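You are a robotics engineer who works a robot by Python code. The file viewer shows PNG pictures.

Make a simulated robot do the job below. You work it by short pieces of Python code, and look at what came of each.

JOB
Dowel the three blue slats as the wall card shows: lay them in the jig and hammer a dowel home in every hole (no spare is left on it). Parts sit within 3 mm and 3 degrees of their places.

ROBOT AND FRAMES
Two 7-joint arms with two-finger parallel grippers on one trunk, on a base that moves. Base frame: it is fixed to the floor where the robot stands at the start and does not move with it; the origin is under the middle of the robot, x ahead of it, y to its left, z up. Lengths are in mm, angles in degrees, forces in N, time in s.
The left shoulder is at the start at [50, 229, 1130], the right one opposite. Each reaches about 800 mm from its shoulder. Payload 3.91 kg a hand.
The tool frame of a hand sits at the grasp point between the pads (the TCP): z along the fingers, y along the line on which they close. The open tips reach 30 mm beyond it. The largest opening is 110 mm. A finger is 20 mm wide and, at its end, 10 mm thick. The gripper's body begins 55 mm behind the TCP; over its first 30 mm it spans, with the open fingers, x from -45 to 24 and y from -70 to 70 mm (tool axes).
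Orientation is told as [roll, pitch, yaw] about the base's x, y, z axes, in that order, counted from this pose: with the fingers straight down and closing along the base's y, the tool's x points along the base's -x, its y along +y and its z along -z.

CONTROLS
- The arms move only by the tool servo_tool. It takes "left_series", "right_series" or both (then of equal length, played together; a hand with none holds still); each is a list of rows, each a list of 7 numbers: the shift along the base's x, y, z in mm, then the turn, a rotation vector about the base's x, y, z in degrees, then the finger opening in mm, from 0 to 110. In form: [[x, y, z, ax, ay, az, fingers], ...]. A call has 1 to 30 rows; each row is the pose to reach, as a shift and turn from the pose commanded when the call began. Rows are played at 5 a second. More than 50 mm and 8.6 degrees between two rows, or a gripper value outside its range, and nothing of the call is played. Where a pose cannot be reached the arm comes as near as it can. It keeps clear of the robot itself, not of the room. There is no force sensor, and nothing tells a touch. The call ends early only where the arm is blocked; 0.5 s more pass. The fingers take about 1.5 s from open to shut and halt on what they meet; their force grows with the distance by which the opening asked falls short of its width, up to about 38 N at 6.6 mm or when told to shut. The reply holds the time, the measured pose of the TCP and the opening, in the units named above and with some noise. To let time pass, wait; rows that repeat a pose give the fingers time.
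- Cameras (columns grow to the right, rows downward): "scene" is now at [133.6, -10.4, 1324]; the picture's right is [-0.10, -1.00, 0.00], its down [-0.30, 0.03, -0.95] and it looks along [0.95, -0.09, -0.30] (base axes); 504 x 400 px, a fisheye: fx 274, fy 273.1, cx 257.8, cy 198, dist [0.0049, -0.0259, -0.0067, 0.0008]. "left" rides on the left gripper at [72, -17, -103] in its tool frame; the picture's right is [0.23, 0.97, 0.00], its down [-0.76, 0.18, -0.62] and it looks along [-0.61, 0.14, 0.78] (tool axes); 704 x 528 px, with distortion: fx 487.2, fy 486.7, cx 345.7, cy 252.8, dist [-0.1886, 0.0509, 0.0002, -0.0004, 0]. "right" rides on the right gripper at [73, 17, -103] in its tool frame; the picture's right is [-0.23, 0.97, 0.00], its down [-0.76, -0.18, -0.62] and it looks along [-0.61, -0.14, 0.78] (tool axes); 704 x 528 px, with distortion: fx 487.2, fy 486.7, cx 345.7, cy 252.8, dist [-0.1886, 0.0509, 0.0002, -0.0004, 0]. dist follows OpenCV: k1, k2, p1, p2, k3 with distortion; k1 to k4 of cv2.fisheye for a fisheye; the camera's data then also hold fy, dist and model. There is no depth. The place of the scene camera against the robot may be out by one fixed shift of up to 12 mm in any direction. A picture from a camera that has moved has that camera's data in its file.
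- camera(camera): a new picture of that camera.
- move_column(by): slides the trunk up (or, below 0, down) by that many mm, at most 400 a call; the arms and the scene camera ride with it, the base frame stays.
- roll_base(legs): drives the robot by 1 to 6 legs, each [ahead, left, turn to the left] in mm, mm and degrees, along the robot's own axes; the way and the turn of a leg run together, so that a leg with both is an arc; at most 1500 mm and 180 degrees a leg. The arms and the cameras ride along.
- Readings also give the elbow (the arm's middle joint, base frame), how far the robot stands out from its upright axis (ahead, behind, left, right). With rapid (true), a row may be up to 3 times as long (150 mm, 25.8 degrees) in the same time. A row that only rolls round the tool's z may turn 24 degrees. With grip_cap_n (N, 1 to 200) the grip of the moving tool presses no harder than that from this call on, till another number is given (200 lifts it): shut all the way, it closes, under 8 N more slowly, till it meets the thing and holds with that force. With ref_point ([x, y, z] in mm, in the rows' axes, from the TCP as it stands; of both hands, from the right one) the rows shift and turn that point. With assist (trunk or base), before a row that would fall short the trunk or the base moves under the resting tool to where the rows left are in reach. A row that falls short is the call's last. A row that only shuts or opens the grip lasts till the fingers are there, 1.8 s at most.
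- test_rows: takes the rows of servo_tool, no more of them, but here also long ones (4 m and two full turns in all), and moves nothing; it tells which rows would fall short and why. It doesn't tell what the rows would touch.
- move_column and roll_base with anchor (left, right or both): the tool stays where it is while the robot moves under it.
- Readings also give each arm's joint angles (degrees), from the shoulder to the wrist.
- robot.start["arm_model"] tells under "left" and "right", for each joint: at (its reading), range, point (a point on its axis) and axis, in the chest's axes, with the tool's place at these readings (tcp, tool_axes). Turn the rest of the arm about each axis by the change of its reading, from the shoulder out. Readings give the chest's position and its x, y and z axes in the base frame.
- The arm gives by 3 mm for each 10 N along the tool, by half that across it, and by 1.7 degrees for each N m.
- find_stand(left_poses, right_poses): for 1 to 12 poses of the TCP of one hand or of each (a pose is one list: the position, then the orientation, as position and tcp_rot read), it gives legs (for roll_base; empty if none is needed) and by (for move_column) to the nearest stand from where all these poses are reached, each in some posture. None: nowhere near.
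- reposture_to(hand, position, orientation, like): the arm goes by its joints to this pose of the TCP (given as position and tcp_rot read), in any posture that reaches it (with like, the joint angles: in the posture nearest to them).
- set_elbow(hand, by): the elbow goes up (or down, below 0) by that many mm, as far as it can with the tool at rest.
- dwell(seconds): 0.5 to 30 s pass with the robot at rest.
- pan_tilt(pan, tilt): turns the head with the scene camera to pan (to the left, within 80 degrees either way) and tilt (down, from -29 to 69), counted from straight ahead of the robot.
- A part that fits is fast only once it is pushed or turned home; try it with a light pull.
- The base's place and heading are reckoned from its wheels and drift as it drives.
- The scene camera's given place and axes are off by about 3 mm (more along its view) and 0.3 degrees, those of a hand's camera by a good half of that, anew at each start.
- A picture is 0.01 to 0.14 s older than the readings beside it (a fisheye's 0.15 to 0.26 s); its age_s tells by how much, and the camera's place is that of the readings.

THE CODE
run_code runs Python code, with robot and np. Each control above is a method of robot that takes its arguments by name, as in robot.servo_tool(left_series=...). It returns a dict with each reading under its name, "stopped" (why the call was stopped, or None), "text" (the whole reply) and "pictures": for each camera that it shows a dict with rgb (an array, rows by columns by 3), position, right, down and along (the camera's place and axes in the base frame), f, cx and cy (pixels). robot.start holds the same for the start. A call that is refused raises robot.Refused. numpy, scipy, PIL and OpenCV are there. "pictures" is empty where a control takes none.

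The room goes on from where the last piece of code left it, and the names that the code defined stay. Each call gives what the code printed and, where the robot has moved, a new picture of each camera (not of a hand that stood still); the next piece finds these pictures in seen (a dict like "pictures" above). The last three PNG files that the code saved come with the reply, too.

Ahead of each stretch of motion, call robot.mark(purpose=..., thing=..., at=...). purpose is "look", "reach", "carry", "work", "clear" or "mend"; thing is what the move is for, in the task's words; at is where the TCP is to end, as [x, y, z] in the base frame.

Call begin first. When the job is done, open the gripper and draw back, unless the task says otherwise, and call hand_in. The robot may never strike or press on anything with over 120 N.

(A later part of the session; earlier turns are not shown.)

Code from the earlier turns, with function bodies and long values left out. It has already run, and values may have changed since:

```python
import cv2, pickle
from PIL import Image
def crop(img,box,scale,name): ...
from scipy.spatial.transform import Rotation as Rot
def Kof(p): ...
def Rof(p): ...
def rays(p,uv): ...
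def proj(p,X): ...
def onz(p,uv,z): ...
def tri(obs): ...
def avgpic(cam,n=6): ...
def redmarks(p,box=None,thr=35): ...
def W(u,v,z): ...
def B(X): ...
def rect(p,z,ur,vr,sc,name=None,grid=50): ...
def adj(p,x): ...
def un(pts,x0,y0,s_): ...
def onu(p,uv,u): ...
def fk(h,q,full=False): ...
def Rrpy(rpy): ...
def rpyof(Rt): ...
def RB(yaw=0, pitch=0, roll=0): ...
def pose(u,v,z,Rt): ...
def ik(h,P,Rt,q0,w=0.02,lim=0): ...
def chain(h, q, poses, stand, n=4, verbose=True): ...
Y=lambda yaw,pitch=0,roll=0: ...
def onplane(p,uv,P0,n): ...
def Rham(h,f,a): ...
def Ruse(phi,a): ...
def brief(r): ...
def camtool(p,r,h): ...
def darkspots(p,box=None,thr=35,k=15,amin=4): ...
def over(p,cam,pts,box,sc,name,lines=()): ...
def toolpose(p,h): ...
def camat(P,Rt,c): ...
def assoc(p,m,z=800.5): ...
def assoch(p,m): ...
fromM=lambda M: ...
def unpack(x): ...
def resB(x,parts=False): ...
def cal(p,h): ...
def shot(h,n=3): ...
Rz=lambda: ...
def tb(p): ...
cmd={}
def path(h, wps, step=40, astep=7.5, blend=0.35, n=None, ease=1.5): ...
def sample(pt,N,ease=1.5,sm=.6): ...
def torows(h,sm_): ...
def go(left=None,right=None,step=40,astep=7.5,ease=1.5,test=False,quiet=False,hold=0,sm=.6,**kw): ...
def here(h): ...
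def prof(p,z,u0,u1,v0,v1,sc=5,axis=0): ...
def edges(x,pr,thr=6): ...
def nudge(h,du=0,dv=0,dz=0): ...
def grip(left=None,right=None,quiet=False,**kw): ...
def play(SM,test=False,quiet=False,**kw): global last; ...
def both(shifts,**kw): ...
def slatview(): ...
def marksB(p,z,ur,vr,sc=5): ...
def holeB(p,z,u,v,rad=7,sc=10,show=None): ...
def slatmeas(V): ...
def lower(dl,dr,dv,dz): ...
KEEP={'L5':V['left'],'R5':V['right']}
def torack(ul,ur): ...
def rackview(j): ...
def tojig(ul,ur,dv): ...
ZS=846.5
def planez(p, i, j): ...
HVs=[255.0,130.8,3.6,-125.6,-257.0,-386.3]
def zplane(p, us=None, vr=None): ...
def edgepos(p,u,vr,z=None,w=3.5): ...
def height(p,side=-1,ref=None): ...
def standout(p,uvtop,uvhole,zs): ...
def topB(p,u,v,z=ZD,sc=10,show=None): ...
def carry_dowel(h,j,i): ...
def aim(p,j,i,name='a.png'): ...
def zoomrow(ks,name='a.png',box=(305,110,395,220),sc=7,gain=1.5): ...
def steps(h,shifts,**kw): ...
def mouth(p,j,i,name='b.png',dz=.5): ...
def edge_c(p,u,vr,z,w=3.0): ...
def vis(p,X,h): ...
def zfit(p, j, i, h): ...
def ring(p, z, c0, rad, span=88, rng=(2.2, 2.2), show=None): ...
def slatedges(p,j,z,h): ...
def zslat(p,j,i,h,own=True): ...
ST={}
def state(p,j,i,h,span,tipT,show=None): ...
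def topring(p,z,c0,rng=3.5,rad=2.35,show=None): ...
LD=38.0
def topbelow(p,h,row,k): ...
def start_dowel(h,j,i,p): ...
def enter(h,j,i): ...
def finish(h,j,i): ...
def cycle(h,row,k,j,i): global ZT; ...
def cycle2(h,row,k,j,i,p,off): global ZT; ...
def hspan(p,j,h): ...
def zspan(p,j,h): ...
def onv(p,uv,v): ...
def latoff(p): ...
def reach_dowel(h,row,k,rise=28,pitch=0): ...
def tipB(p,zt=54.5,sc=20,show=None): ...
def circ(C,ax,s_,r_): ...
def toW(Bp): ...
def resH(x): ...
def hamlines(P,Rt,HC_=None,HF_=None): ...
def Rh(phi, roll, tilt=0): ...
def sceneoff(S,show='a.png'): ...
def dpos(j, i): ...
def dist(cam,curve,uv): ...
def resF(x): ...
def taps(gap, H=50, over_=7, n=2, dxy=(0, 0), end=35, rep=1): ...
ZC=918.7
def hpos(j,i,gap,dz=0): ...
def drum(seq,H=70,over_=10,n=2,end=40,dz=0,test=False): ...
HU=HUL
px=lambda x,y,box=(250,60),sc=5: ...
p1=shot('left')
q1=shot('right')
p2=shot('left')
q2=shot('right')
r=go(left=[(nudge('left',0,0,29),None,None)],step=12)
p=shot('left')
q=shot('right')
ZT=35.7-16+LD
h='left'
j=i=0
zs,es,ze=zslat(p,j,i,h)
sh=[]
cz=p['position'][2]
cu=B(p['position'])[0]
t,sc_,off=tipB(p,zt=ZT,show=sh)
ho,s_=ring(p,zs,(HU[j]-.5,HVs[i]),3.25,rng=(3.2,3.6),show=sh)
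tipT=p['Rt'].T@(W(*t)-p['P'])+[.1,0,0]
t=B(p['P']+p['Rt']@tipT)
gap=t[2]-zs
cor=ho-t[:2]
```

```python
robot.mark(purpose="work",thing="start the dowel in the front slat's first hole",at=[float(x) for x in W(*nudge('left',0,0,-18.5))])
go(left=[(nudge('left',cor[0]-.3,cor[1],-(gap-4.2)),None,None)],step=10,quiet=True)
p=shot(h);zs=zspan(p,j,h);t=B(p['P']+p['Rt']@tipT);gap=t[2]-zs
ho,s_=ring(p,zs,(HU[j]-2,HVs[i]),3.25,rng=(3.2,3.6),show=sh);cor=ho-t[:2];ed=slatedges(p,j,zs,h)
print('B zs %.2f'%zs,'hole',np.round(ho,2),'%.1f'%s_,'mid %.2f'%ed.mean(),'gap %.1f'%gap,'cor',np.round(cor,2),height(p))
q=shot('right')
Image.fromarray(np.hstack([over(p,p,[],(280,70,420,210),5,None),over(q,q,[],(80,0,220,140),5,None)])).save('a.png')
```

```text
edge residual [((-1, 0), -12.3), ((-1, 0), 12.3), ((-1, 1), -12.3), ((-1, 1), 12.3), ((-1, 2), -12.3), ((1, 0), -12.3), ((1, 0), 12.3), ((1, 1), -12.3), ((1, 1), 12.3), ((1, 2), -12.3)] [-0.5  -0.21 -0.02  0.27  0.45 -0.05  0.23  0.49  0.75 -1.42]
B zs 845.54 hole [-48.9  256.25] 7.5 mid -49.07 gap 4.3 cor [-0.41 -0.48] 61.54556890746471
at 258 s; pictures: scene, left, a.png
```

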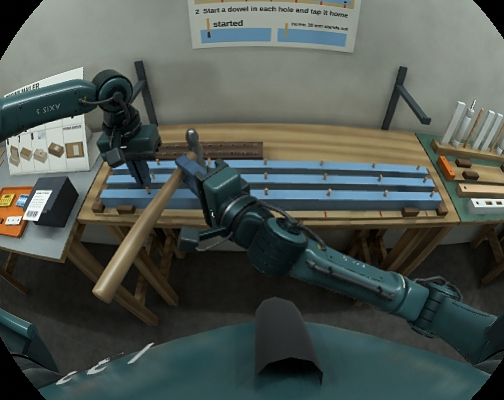

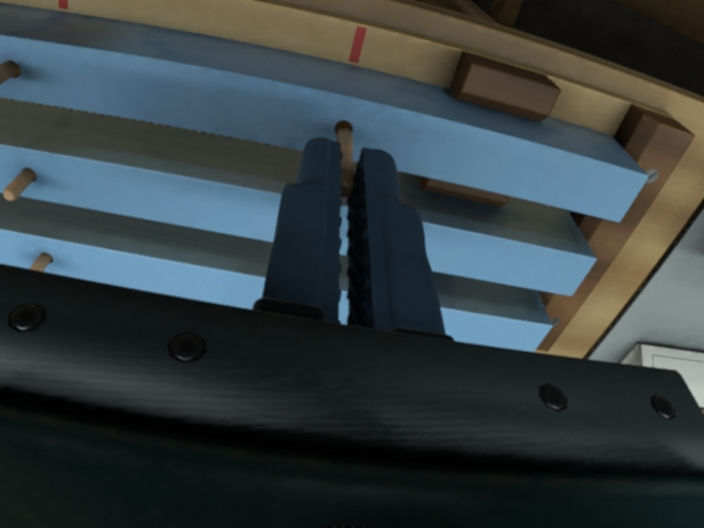

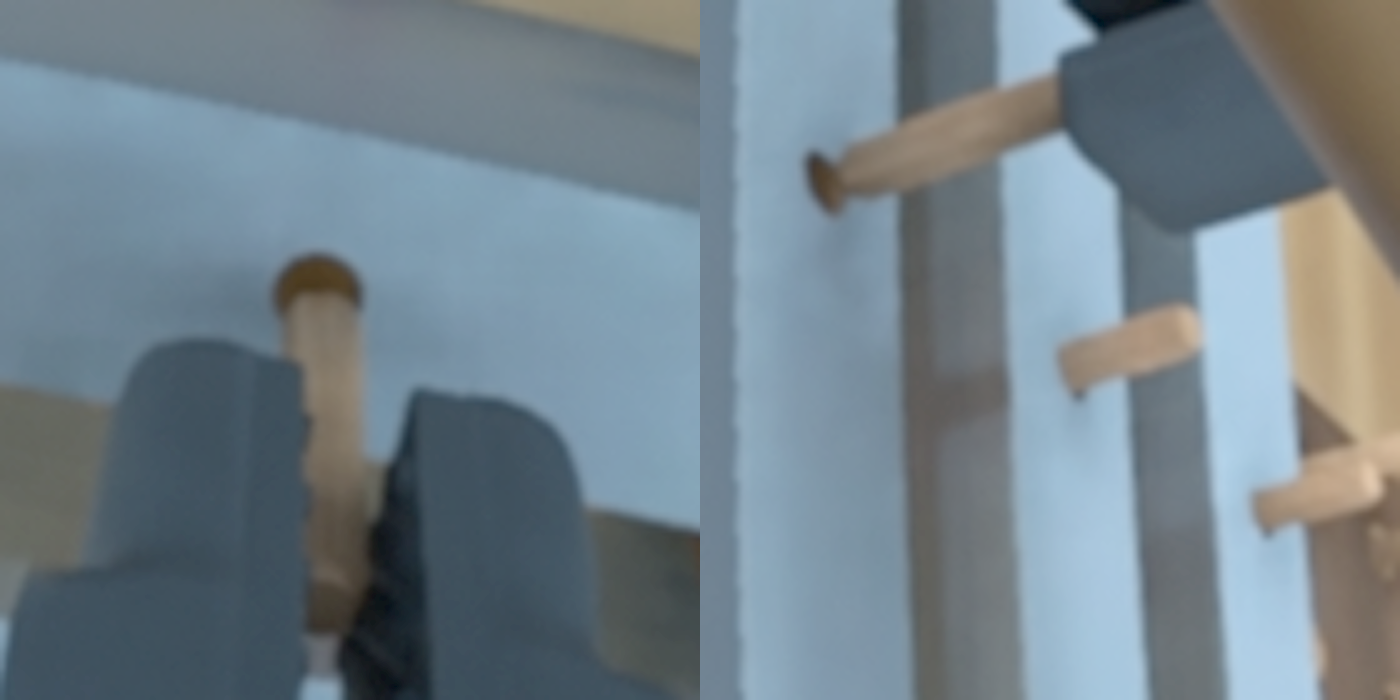

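```python
a,b=cor*.6
steps(h,[(a,b,-1.0),(a,b,-3.5),(a,b,-6.5),(a,b,-9.5)])
p1=shot(h);q1=shot('right');print(height(p1),'real depth',59.7-height(p1))
if 59.7-height(p1)>5:
    robot.mark(purpose="clear",thing="the started dowel",at=[float(x) for x in cmd['left'][0]])
    r=grip(left=16)
p2=shot(h);q2=shot('right')
Image.fromarray(np.vstack([np.hstack([over(p,p,[],(280,90,420,200),5,None),over(q,q,[],(80,0,220,110),5,None)]) for p,q in ((p1,q1),(p2,q2))])).save('a.png')
```

```text
51.20349276163833 real depth 8.496507238361673
t 259.9 stopped None
  left [-48.9 255.7 899.1] [0.1 0.1 0.3] w 16.1 q [106, 44, -120, 95, -80, 70, -134] elb [-264.  443. 1187.]
  right [-104.1  129.1  957.1] [ 88.3   0.7 -44.7] w 23.9 q [30, 15, -64, 114, -21, -37, 142] elb [-325. -282.  873.]
  base [53.4, 18.9, -13.5] chest [54.6, 17.4, 1131.3]
at 260 s; pictures: scene, left, a.png
```

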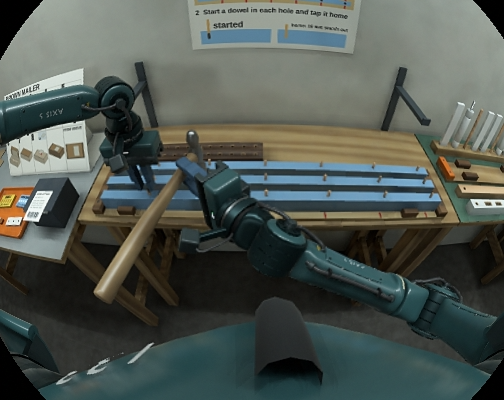

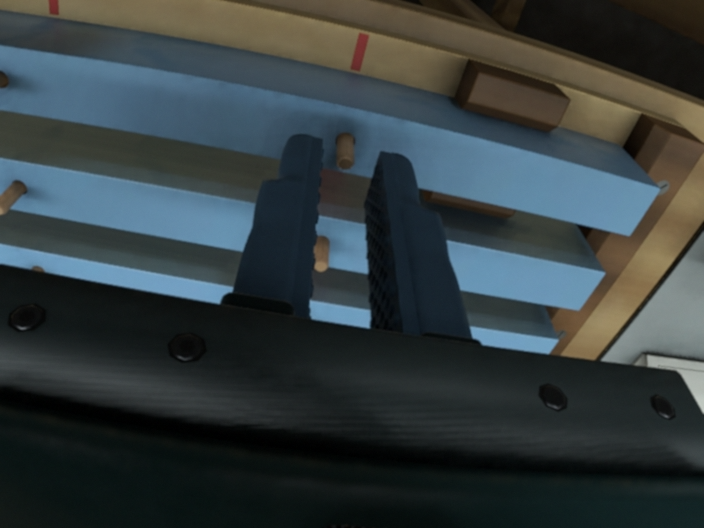

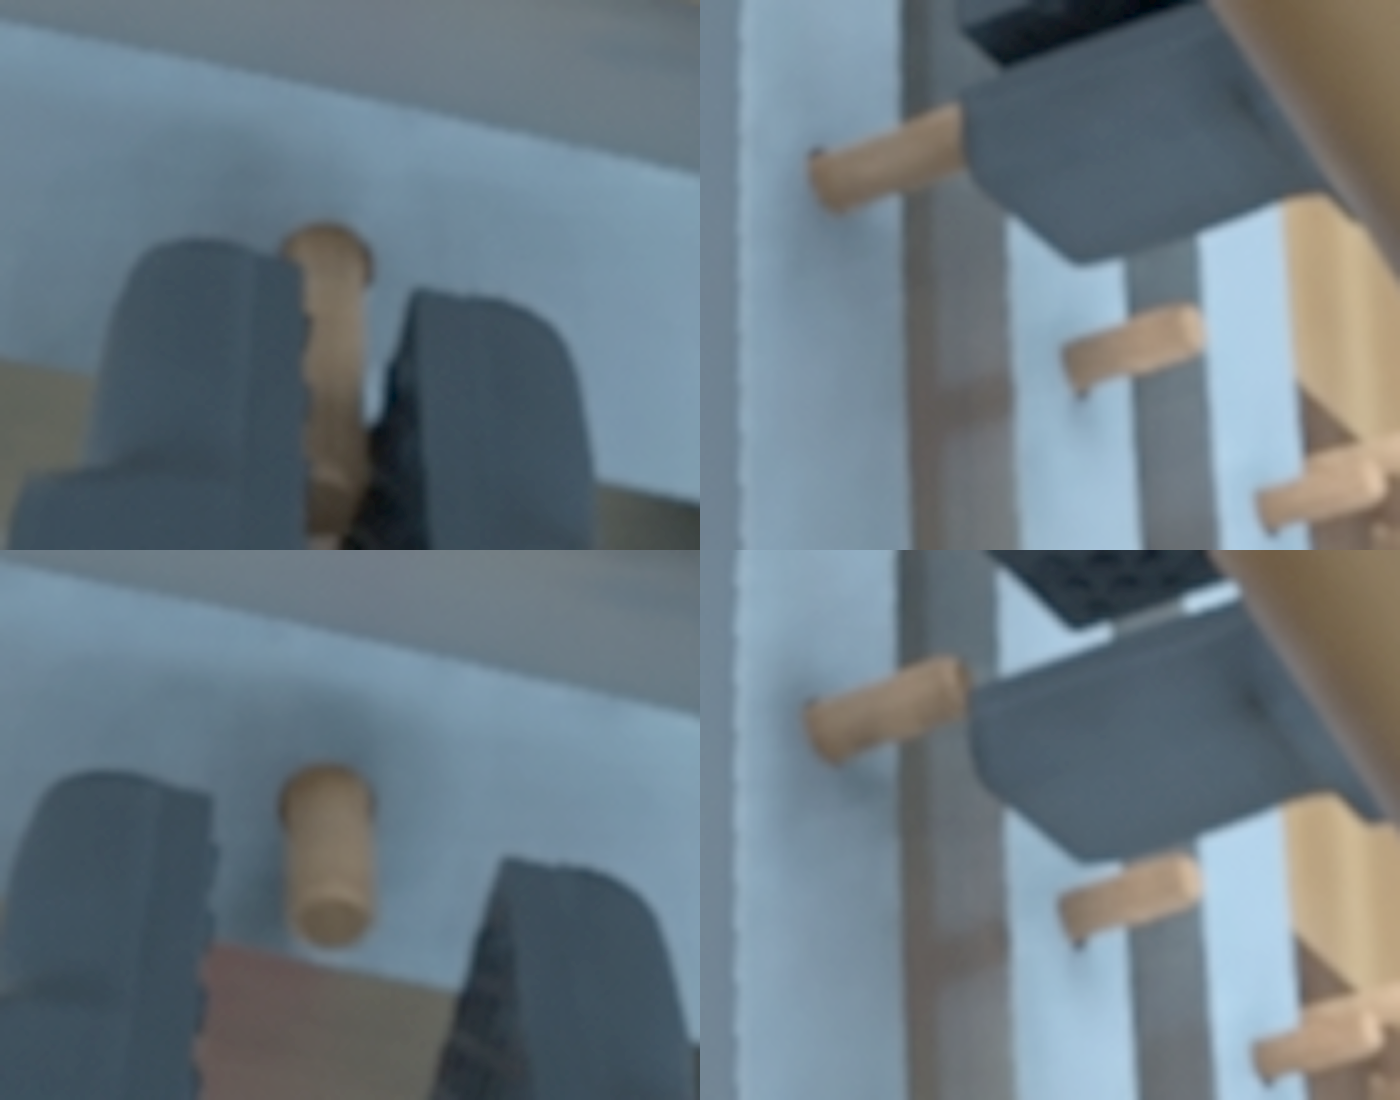

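```python
robot.mark(purpose="reach",thing="the hammered dowel of the middle slat, for a light pull",at=[float(x) for x in W(-3,256.5,882.5)])
c=here('left');print(c)
r=go(left=[((c[0]+15,c[1]+.2,902),None,None),((c[0]+44.8,c[1]+.5,900),None,None),((c[0]+44.8,c[1]+.5,892),None,None)],step=16)
pL=shot('left');q=shot('right');print(B(pL['P']),height(pL),latoff(pL))
Image.fromarray(np.hstack([over(pL,pL,[W(*B(pL['P'])[:2],pL['P'][2]-height(pL)),W(*B(pL['P'])[:2],pL['P'][2]-height(pL)+16)],(280,90,420,230),5,None),over(q,q,[],(80,0,220,140),5,None)])).save('a.png')
```

```text
[-49.60677016 255.32765652 897.91088041]
t 261.6 stopped None
  left [ -3.  255.4 893.3] [0.1 0.1 0.3] w 16.1 q [102, 38, -118, 82, -77, 71, -141] elb [-239.  417. 1175.]
  right [-104.1  129.2  957.2] [ 88.3   0.7 -44.7] w 23.9 q [30, 15, -64, 114, -21, -37, 142] elb [-325. -282.  873.]
  base [53.3, 18.9, -13.5] chest [54.6, 17.4, 1131.3]
code43:4: RuntimeWarning: invalid value encountered in scalar divide
  a,b,c_=g[i-1:i+2];return x[i]-(.5*(a-c_)/(a-2*b+c_))/20
[ -2.2552773  256.10570097 891.87096898] nan (array([ 0.        , -1.48715831]), np.float64(8.099999999999971))
code18:12: RuntimeWarning: invalid value encountered in cast
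  q=(q-[x0,y0]+.5)*sc-.5;cv2.drawMarker(c,tuple(np.round(q).astype(int).tolist()),(255,0,0),cv2.MARKER_CROSS,9,1)
Traceback (most recent call last):
  File "code108", line 5, in <module>
    Image.fromarray(np.hstack([over(pL,pL,[W(*B(pL['P'])[:2],pL['P'][2]-height(pL)),W(*B(pL['P'])[:2],pL['P'][2]-height(pL)+16)],(280,90,420,230),5,None),over(q,q,[],(80,0,220,140),5,None)])).save('a.png')
                               ~~~~^^^^^^^^^^^^^^^^^^^^^^^^^^^^^^^^^^^^^^^^^^^^^^^^^^^^^^^^^^^^^^^^^^^^^^^^^^^^^^^^^^^^^^^^^^^^^^^^^^^^^^^^^^^^^^^^^^^^^^
  File "code18", line 12, in over
    q=(q-[x0,y0]+.5)*sc-.5;cv2.drawMarker(c,tuple(np.round(q).astype(int).tolist()),(255,0,0),cv2.MARKER_CROSS,9,1)
                           ~~~~~~~~~~~~~~^^^^^^^^^^^^^^^^^^^^^^^^^^^^^^^^^^^^^^^^^^^^^^^^^^^^^^^^^^^^^^^^^^^^^^^^^^
cv2.error: OpenCV(4.12.0) :-1: error: (-5:Bad argument) in function 'drawMarker'
> Overload resolution failed:
>  - Can't parse 'position'. Sequence item with index 0 has a wrong type
>  - Can't parse 'position'. Sequence item with index 0 has a wrong type
at 262 s; pictures: scene, left
```

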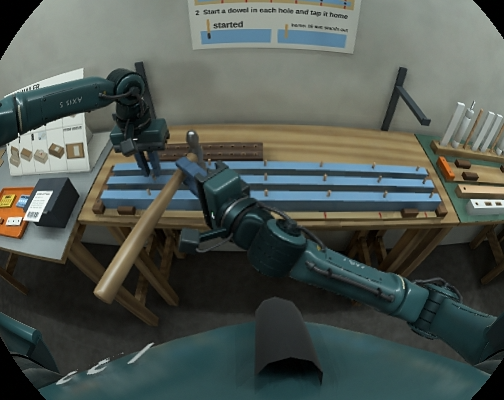

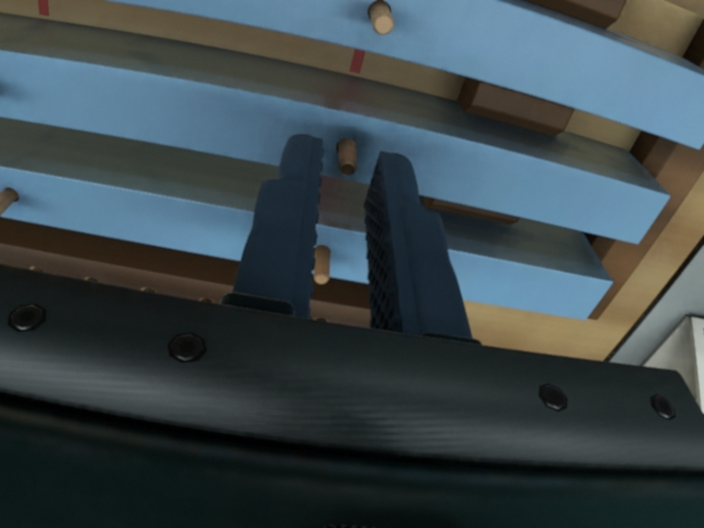

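```python
def heightj(p,j,side=-1):
    T=B(p['P']);vr=sorted((T[1]+side*22,T[1]+side*50));jj=min(j,1)
    e=[edgepos(p,u,vr) for u in (HU[jj]-12.9-1.5,HU[jj+1]+11.2-1.5)]
    return (p['position'][2]-ZS)*69.8/(e[1]-e[0])-(p['position'][2]-p['P'][2])
h_=heightj(pL,1);print(h_,heightj(pL,1,1))
T_=B(pL['P']);zs=T_[2]-h_
top=B(onz(pL,np.array([[347.3,168.0]]),zs+16)[0]);print(top-T_)
Image.fromarray(np.hstack([over(pL,pL,[W(*T_[:2],zs),W(*T_[:2],zs+16),W(*top)],(280,90,420,230),5,None),over(q,q,[],(80,0,220,140),5,None)])).save('a.png')
```

```text
44.80854237546424 44.49973986683577
[ -2.39331643   0.32384909 -28.80854238]
at 262 s; pictures: a.png
```

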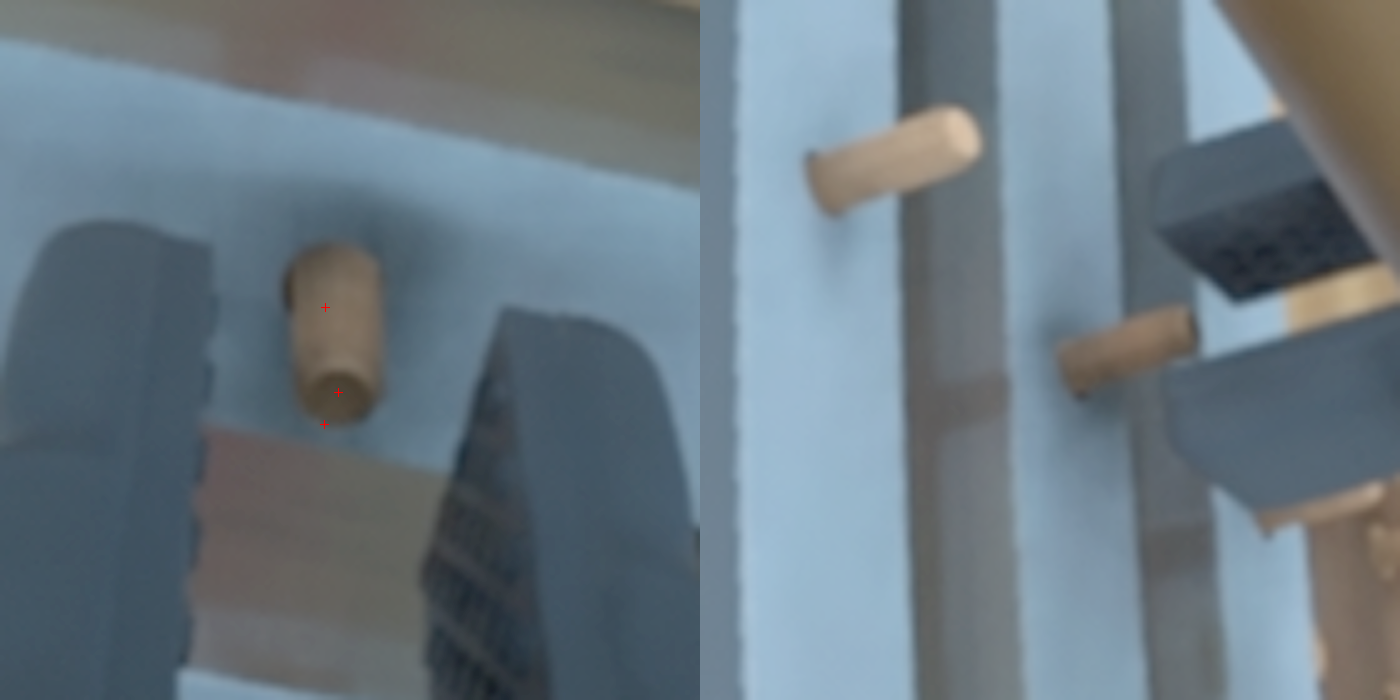

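```python
r=go(left=[(nudge('left',-1.3,-.1,-(h_-35.8)),None,12)],step=9,quiet=True)
p0=shot('left',5);q0=shot('right')
robot.mark(purpose="work",thing="very light pull on the hammered dowel",at=[float(x) for x in W(*nudge('left',0,0,1.2))])
r=grip(left=4,quiet=True)
p1=shot('left',5);q1=shot('right')
r=steps('left',[(0,0,1.2)]);brief(r)
p2=shot('left',5);q2=shot('right');print([np.round([heightj(p,1),heightj(p,1,1)],2) for p in (p0,p1,p2)])
Image.fromarray(np.vstack([np.hstack([over(p,p,[],(315,130,385,210),7,None) for p in (p0,p1,p2)]),np.hstack([over(q,q,[],(135,25,205,105),7,None) for q in (q0,q1,q2)])])).save('a.png')
```

```text
t 263.4 stopped None
  left [ -4.9 255.5 885.2] [0.1 0.1 0.3] w 5.2 q [101, 38, -118, 82, -78, 70, -141] elb [-239.  421. 1171.]
  right [-104.1  129.1  957.1] [ 88.2   0.7 -44.8] w 23.9 q [30, 15, -64, 114, -21, -37, 142] elb [-325. -282.  873.]
  base [53.4, 18.9, -13.5] chest [54.6, 17.3, 1131.3]
[array([35.68, 35.31]), array([35.47, 34.84]), array([37.39, 34.13])]
at 263 s; pictures: scene, left, a.png
```

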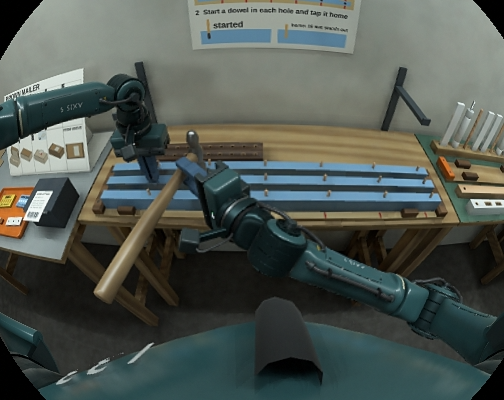

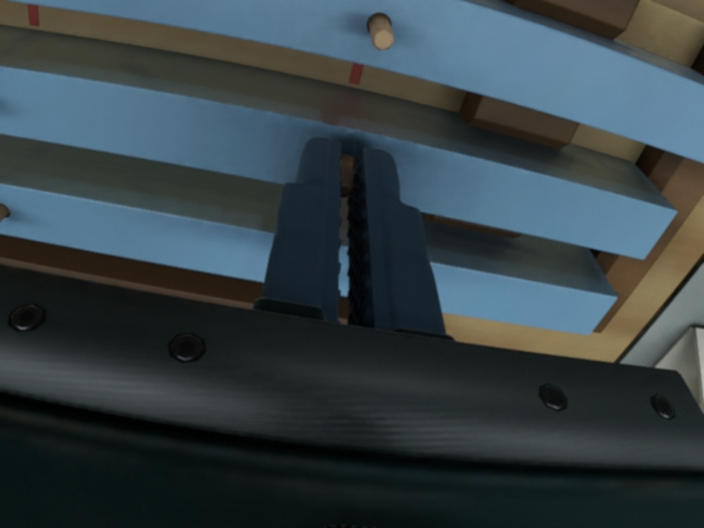

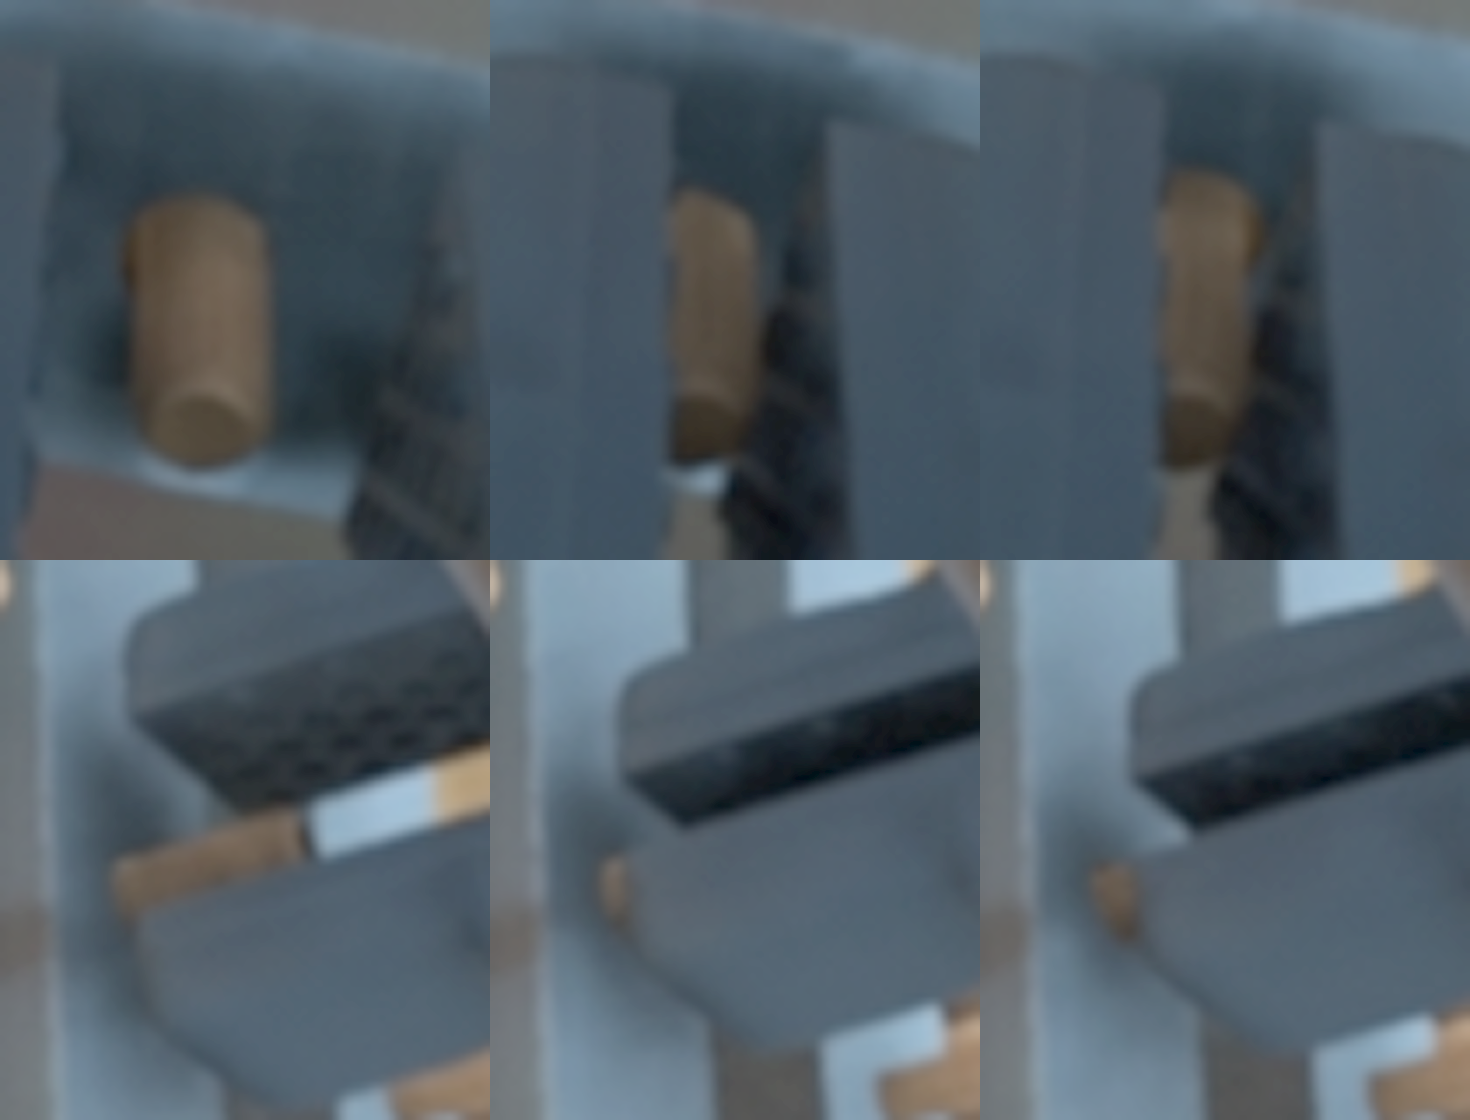

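```python
robot.mark(purpose="clear",thing="the middle slat's first dowel",at=[float(x) for x in W(-50.3,372,950)])
r=grip(left=16,quiet=True)
c=here('left');c2=here('right')
r=go(left=[((c[0],c[1],905),None,None,14),((-20,300,935),None,None),((-50.3,372,950),None,18)],step=32,quiet=True)
robot.mark(purpose="reach",thing="the first dowel, with the hammer",at=[float(x) for x in W(*hpos(0,0,40))])
r=go(right=[(hpos(0,0,40),None,None)],step=40)
pL=shot('left',5);pR=shot('right',5);KEEP['b0L']=pL;KEEP['b0R']=pR
print(here('right'),B(pR['P']))
over(pL,pL,[W(*dpos(j,0)) for j in range(3)],(0,0,240,260),4,'a.png',hamlines(pR['P'],pR['Rt']))
```

```text
t 267.4 stopped None
  left [-48.7 372.2 949.3] [ 0.3 -0.1  0.3] w 17.7 q [113, 57, -120, 90, -78, 80, -152] elb [-320.  493. 1188.]
  right [-104.1  253.6  957.6] [ 88.4   0.7 -44.8] w 23.9 q [32, -8, -67, 93, -29, -38, 143] elb [-313. -159.  873.]
  base [53.3, 18.8, -13.5] chest [54.0, 15.9, 1127.7]
[-105.68680239  252.80370087  958.7       ] [-105.29071492  253.70841254  959.96604611]
at 267 s; pictures: scene, right, left, a.png
```

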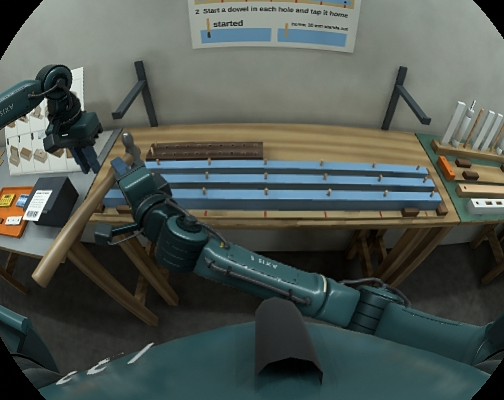

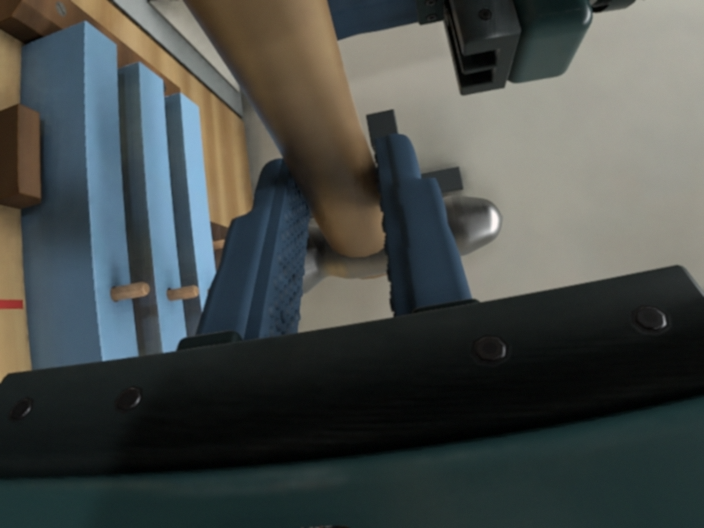

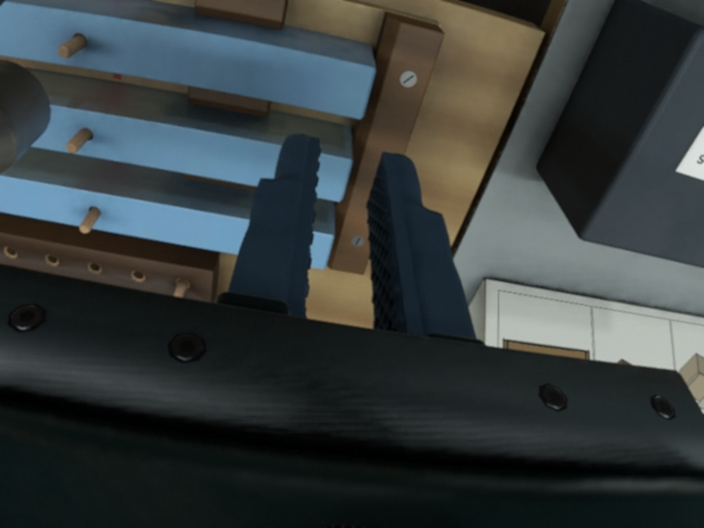

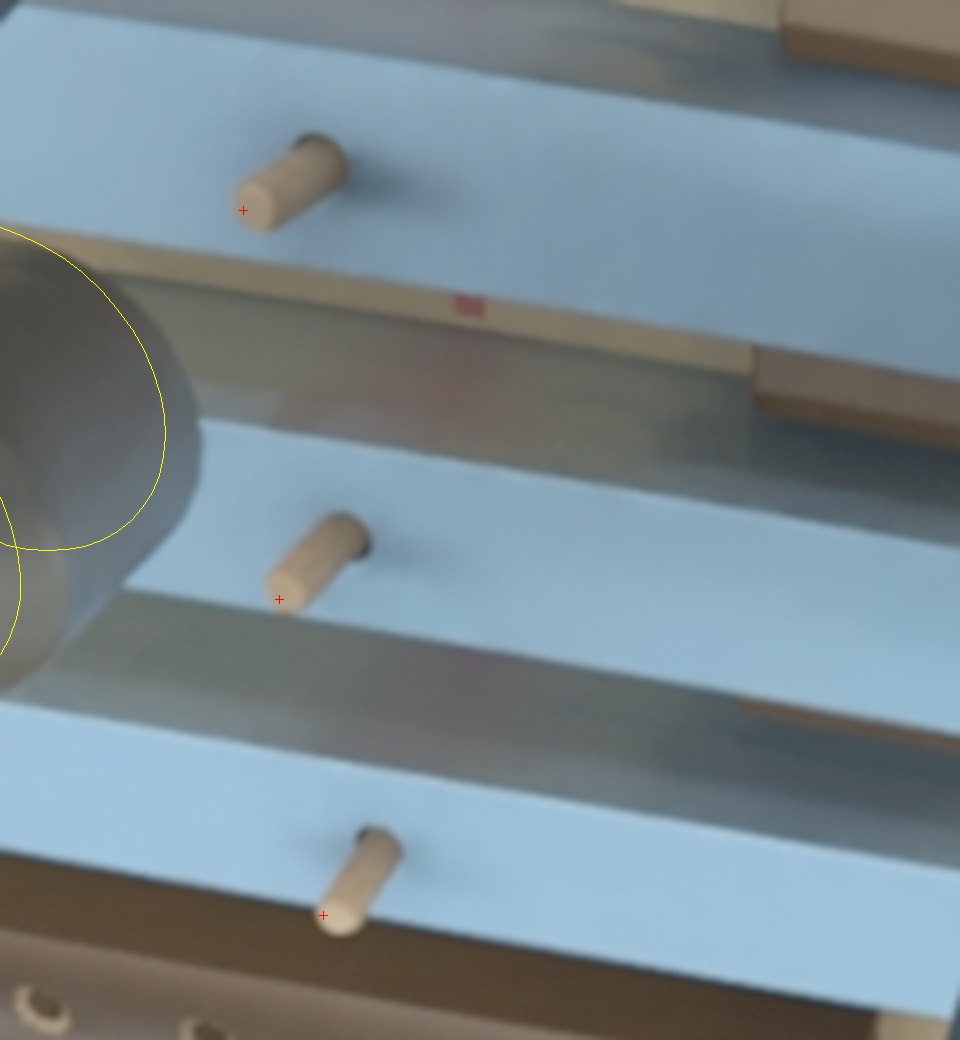

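```python
robot.mark(purpose="work",thing="hammer the front slat's first dowel home",at=[float(x) for x in W(*hpos(0,0,-15))])
T=(0,0,40);L=(0,0,-55)
r=steps('right',[T,T,L,L,L,T,T,L,L,L,T,T,L,L],rapid=True);brief(r)
pL=shot('left',5);pR=shot('right',5);KEEP['b1L']=pL;KEEP['b1R']=pR
print(here('right'),B(pR['P']),np.degrees(Rot.from_matrix(pR['Rt']@cmd['right'][1].T).as_rotvec()))
over(pL,pL,[W(*dpos(j,0)) for j in range(3)],(0,0,240,260),4,'a.png',hamlines(pR['P'],pR['Rt']))
```

```text
t 270.6 stopped None
  left [-50.2 371.2 950.5] [ 0.3 -0.2  0.3] w 17.7 q [113, 57, -120, 90, -78, 80, -152] elb [-321.  491. 1192.]
  right [-108.3  255.8  911.8] [ 90.6  -0.6 -44.3] w 24.0 q [25, -8, -66, 87, -44, -28, 150] elb [-347. -157.  859.]
  base [53.3, 18.9, -13.5] chest [53.2, 16.6, 1128.5]
[-105.68680239  252.80370087  903.7       ] [-110.33852106  252.86014604  913.85238558] [ 0.18124853 -2.81939097  0.45481013]
at 271 s; pictures: scene, right, a.png
```

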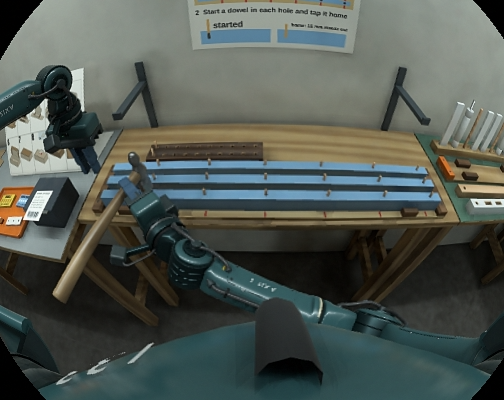

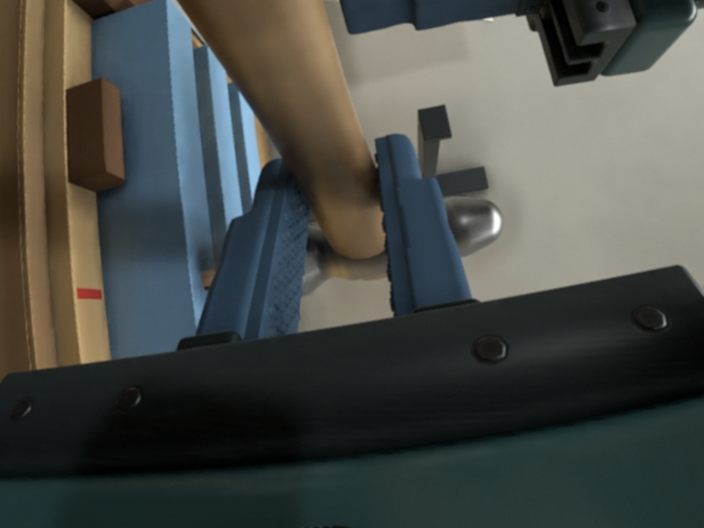

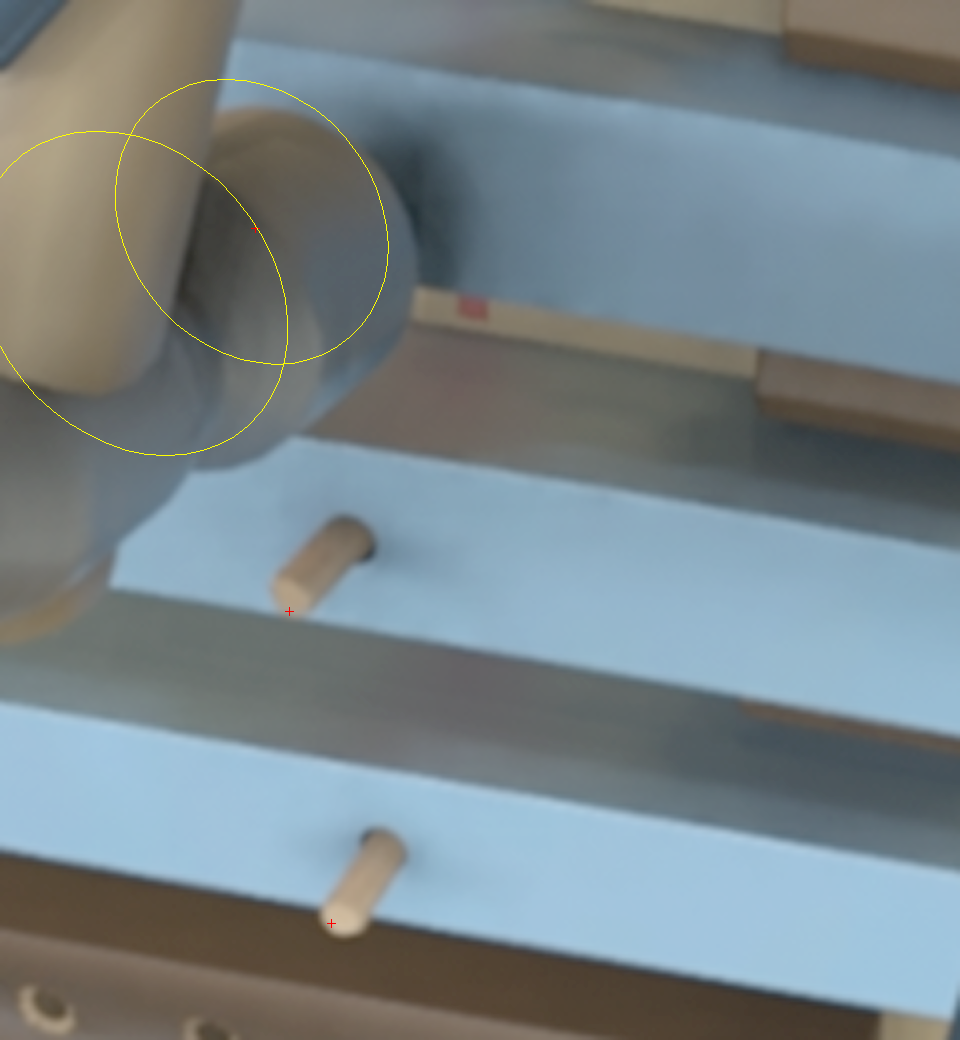

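```python
def drum(seq,H=80,over_=15,n=2,end=40,dz=0,test=False,dw=3,first=1):
    P=here('right');rows=[]
    if P[2]<ZC+10: P=np.r_[P[:2],ZC+H+dz];rows+=[P];first=0
    for k,(j,i) in enumerate(seq):
        T=hpos(j,i,H,dz);L=hpos(j,i,-over_,dz);m=max(1,int(np.ceil(np.linalg.norm((T-P)[:2])/47)))
        if k==0: m+=first
        rows+=[P+(T-P)*(a+1)/m for a in range(m)]
        for b in range(n):
            rows+=[L]*dw
            if b<n-1: rows+=[T,T]
        P=T if k<len(seq)-1 else hpos(j,i,end,dz);rows+=[P]
    rows+=[P]
    SM={'right':[(W(*r_),cmd['right'][1],cmd['right'][2]) for r_ in rows]}
    if test: print(len(rows));return rows
    return play(SM,False,False,rapid=True)
robot.mark(purpose="work",thing="hammer the first dowels of the middle and back slats home",at=[float(x) for x in W(*hpos(2,0,40))])
r=drum([(1,0),(2,0)])
pL=shot('left',5);pR=shot('right',5);KEEP['b2L']=pL;KEEP['b2R']=pR
Image.fromarray(np.hstack([over(KEEP[k],KEEP[k],[],(40,20,130,250),5,None) for k in ('b0L','b2L')])).save('a.png')
```

```text
t 275.4 stopped None
  left [-49.1 372.8 949.1] [ 0.3 -0.1  0.3] w 17.7 q [113, 57, -120, 90, -78, 80, -152] elb [-321.  491. 1192.]
  right [-20.9 251.4 954.4] [ 88.2   0.8 -44.8] w 23.2 q [41, -9, -63, 78, -24, -27, 145] elb [-279. -151.  907.]
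  base [53.4, 18.9, -13.5] chest [54.5, 17.5, 1129.2]
at 275 s; pictures: scene, right, a.png
```

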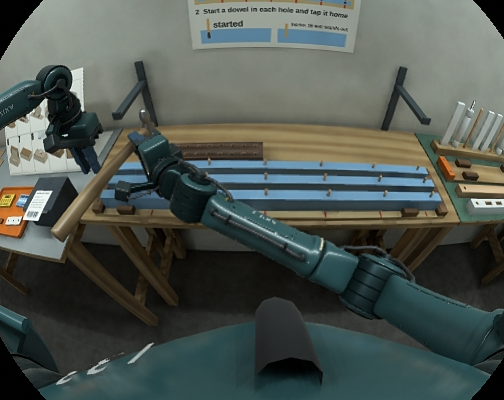

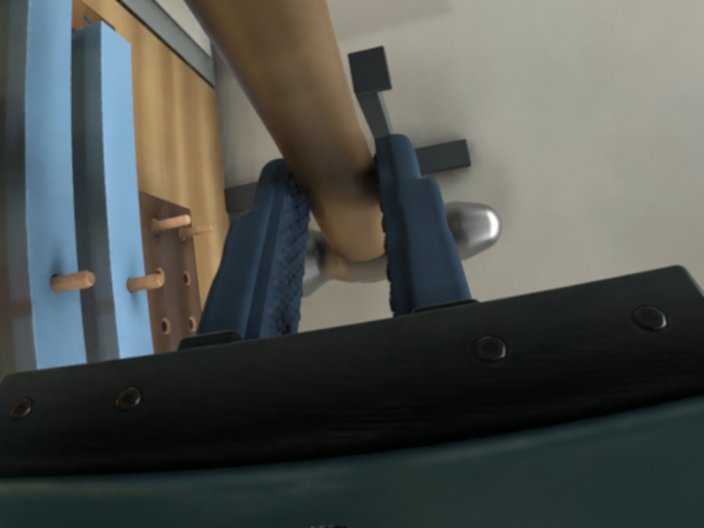

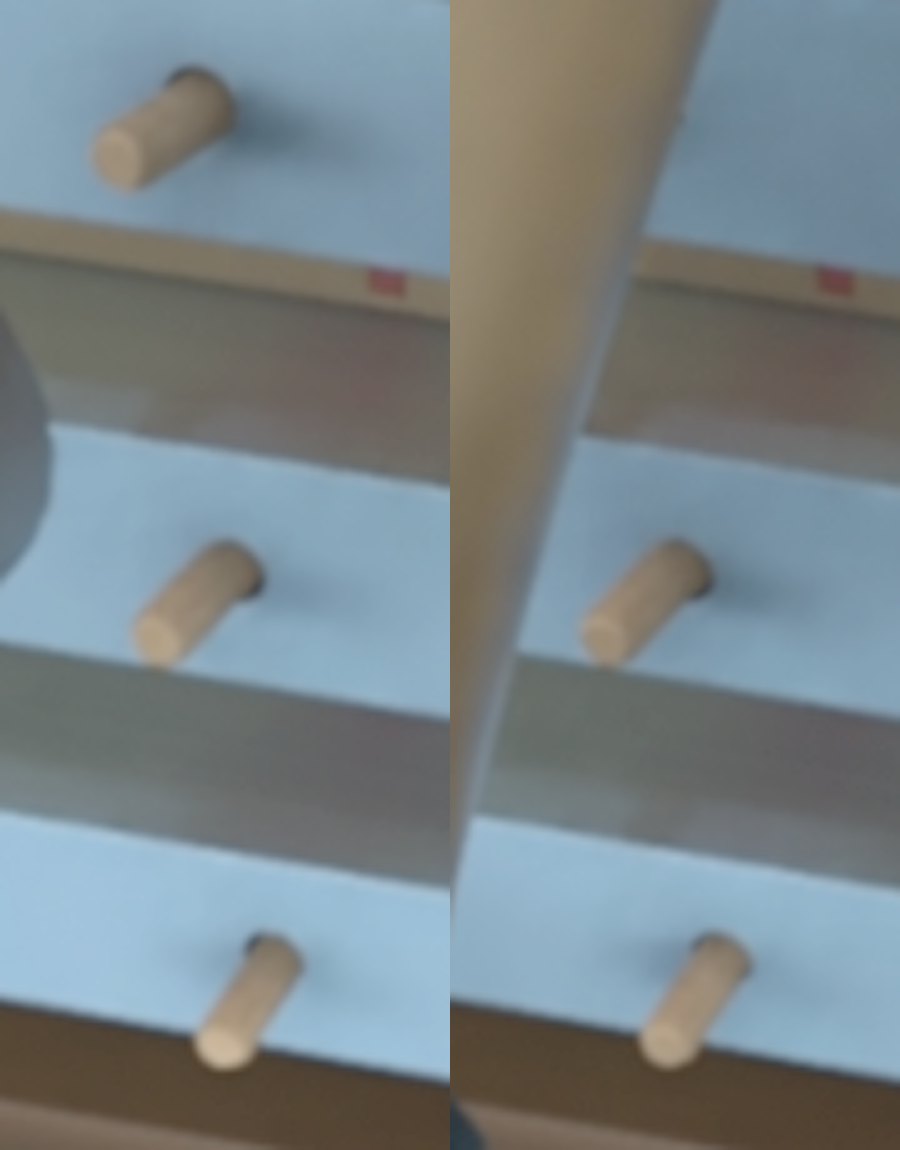

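```python
robot.mark(purpose="reach",thing="the first hammered dowel, for a light pull",at=[float(x) for x in W(-49,255.3,882)])
r=go(right=[(hpos(0,1,40),None,None)],left=[((-50,340,948),None,None,22),((-50,262,925),None,None,30),((-50.5,255.3,893),None,16,20)],step=32)
pL=shot('left',5);q=shot('right',5);KEEP['c0R']=q
h_=height(pL);T_=B(pL['P']);zs=T_[2]-h_;print(T_,h_)
Image.fromarray(np.hstack([over(pL,pL,[W(*T_[:2],zs),W(*T_[:2],zs+16)],(280,90,420,230),5,None),over(q,q,[],(80,0,220,140),5,None)])).save('a.png')
Image.fromarray(np.hstack([over(KEEP[k],KEEP[k],[],(240,120,520,320),2.5,None) for k in ('b0R','c0R')])).save('b.png')
```

```text
t 277.5 stopped None
  left [-49.7 254.5 893.4] [0.2 0.  0.3] w 16.6 q [105, 44, -120, 95, -80, 70, -134] elb [-260.  444. 1180.]
  right [-105.7  127.8  957.2] [ 88.4   1.  -44.7] w 23.2 q [30, 15, -65, 115, -20, -38, 142] elb [-315. -282.  871.]
  base [53.4, 18.9, -13.5] chest [54.3, 17.2, 1128.2]
[-49.68600433 255.02210189 891.57469769] 45.78218519680448
at 278 s; pictures: scene, right, left, a.png, b.png
```

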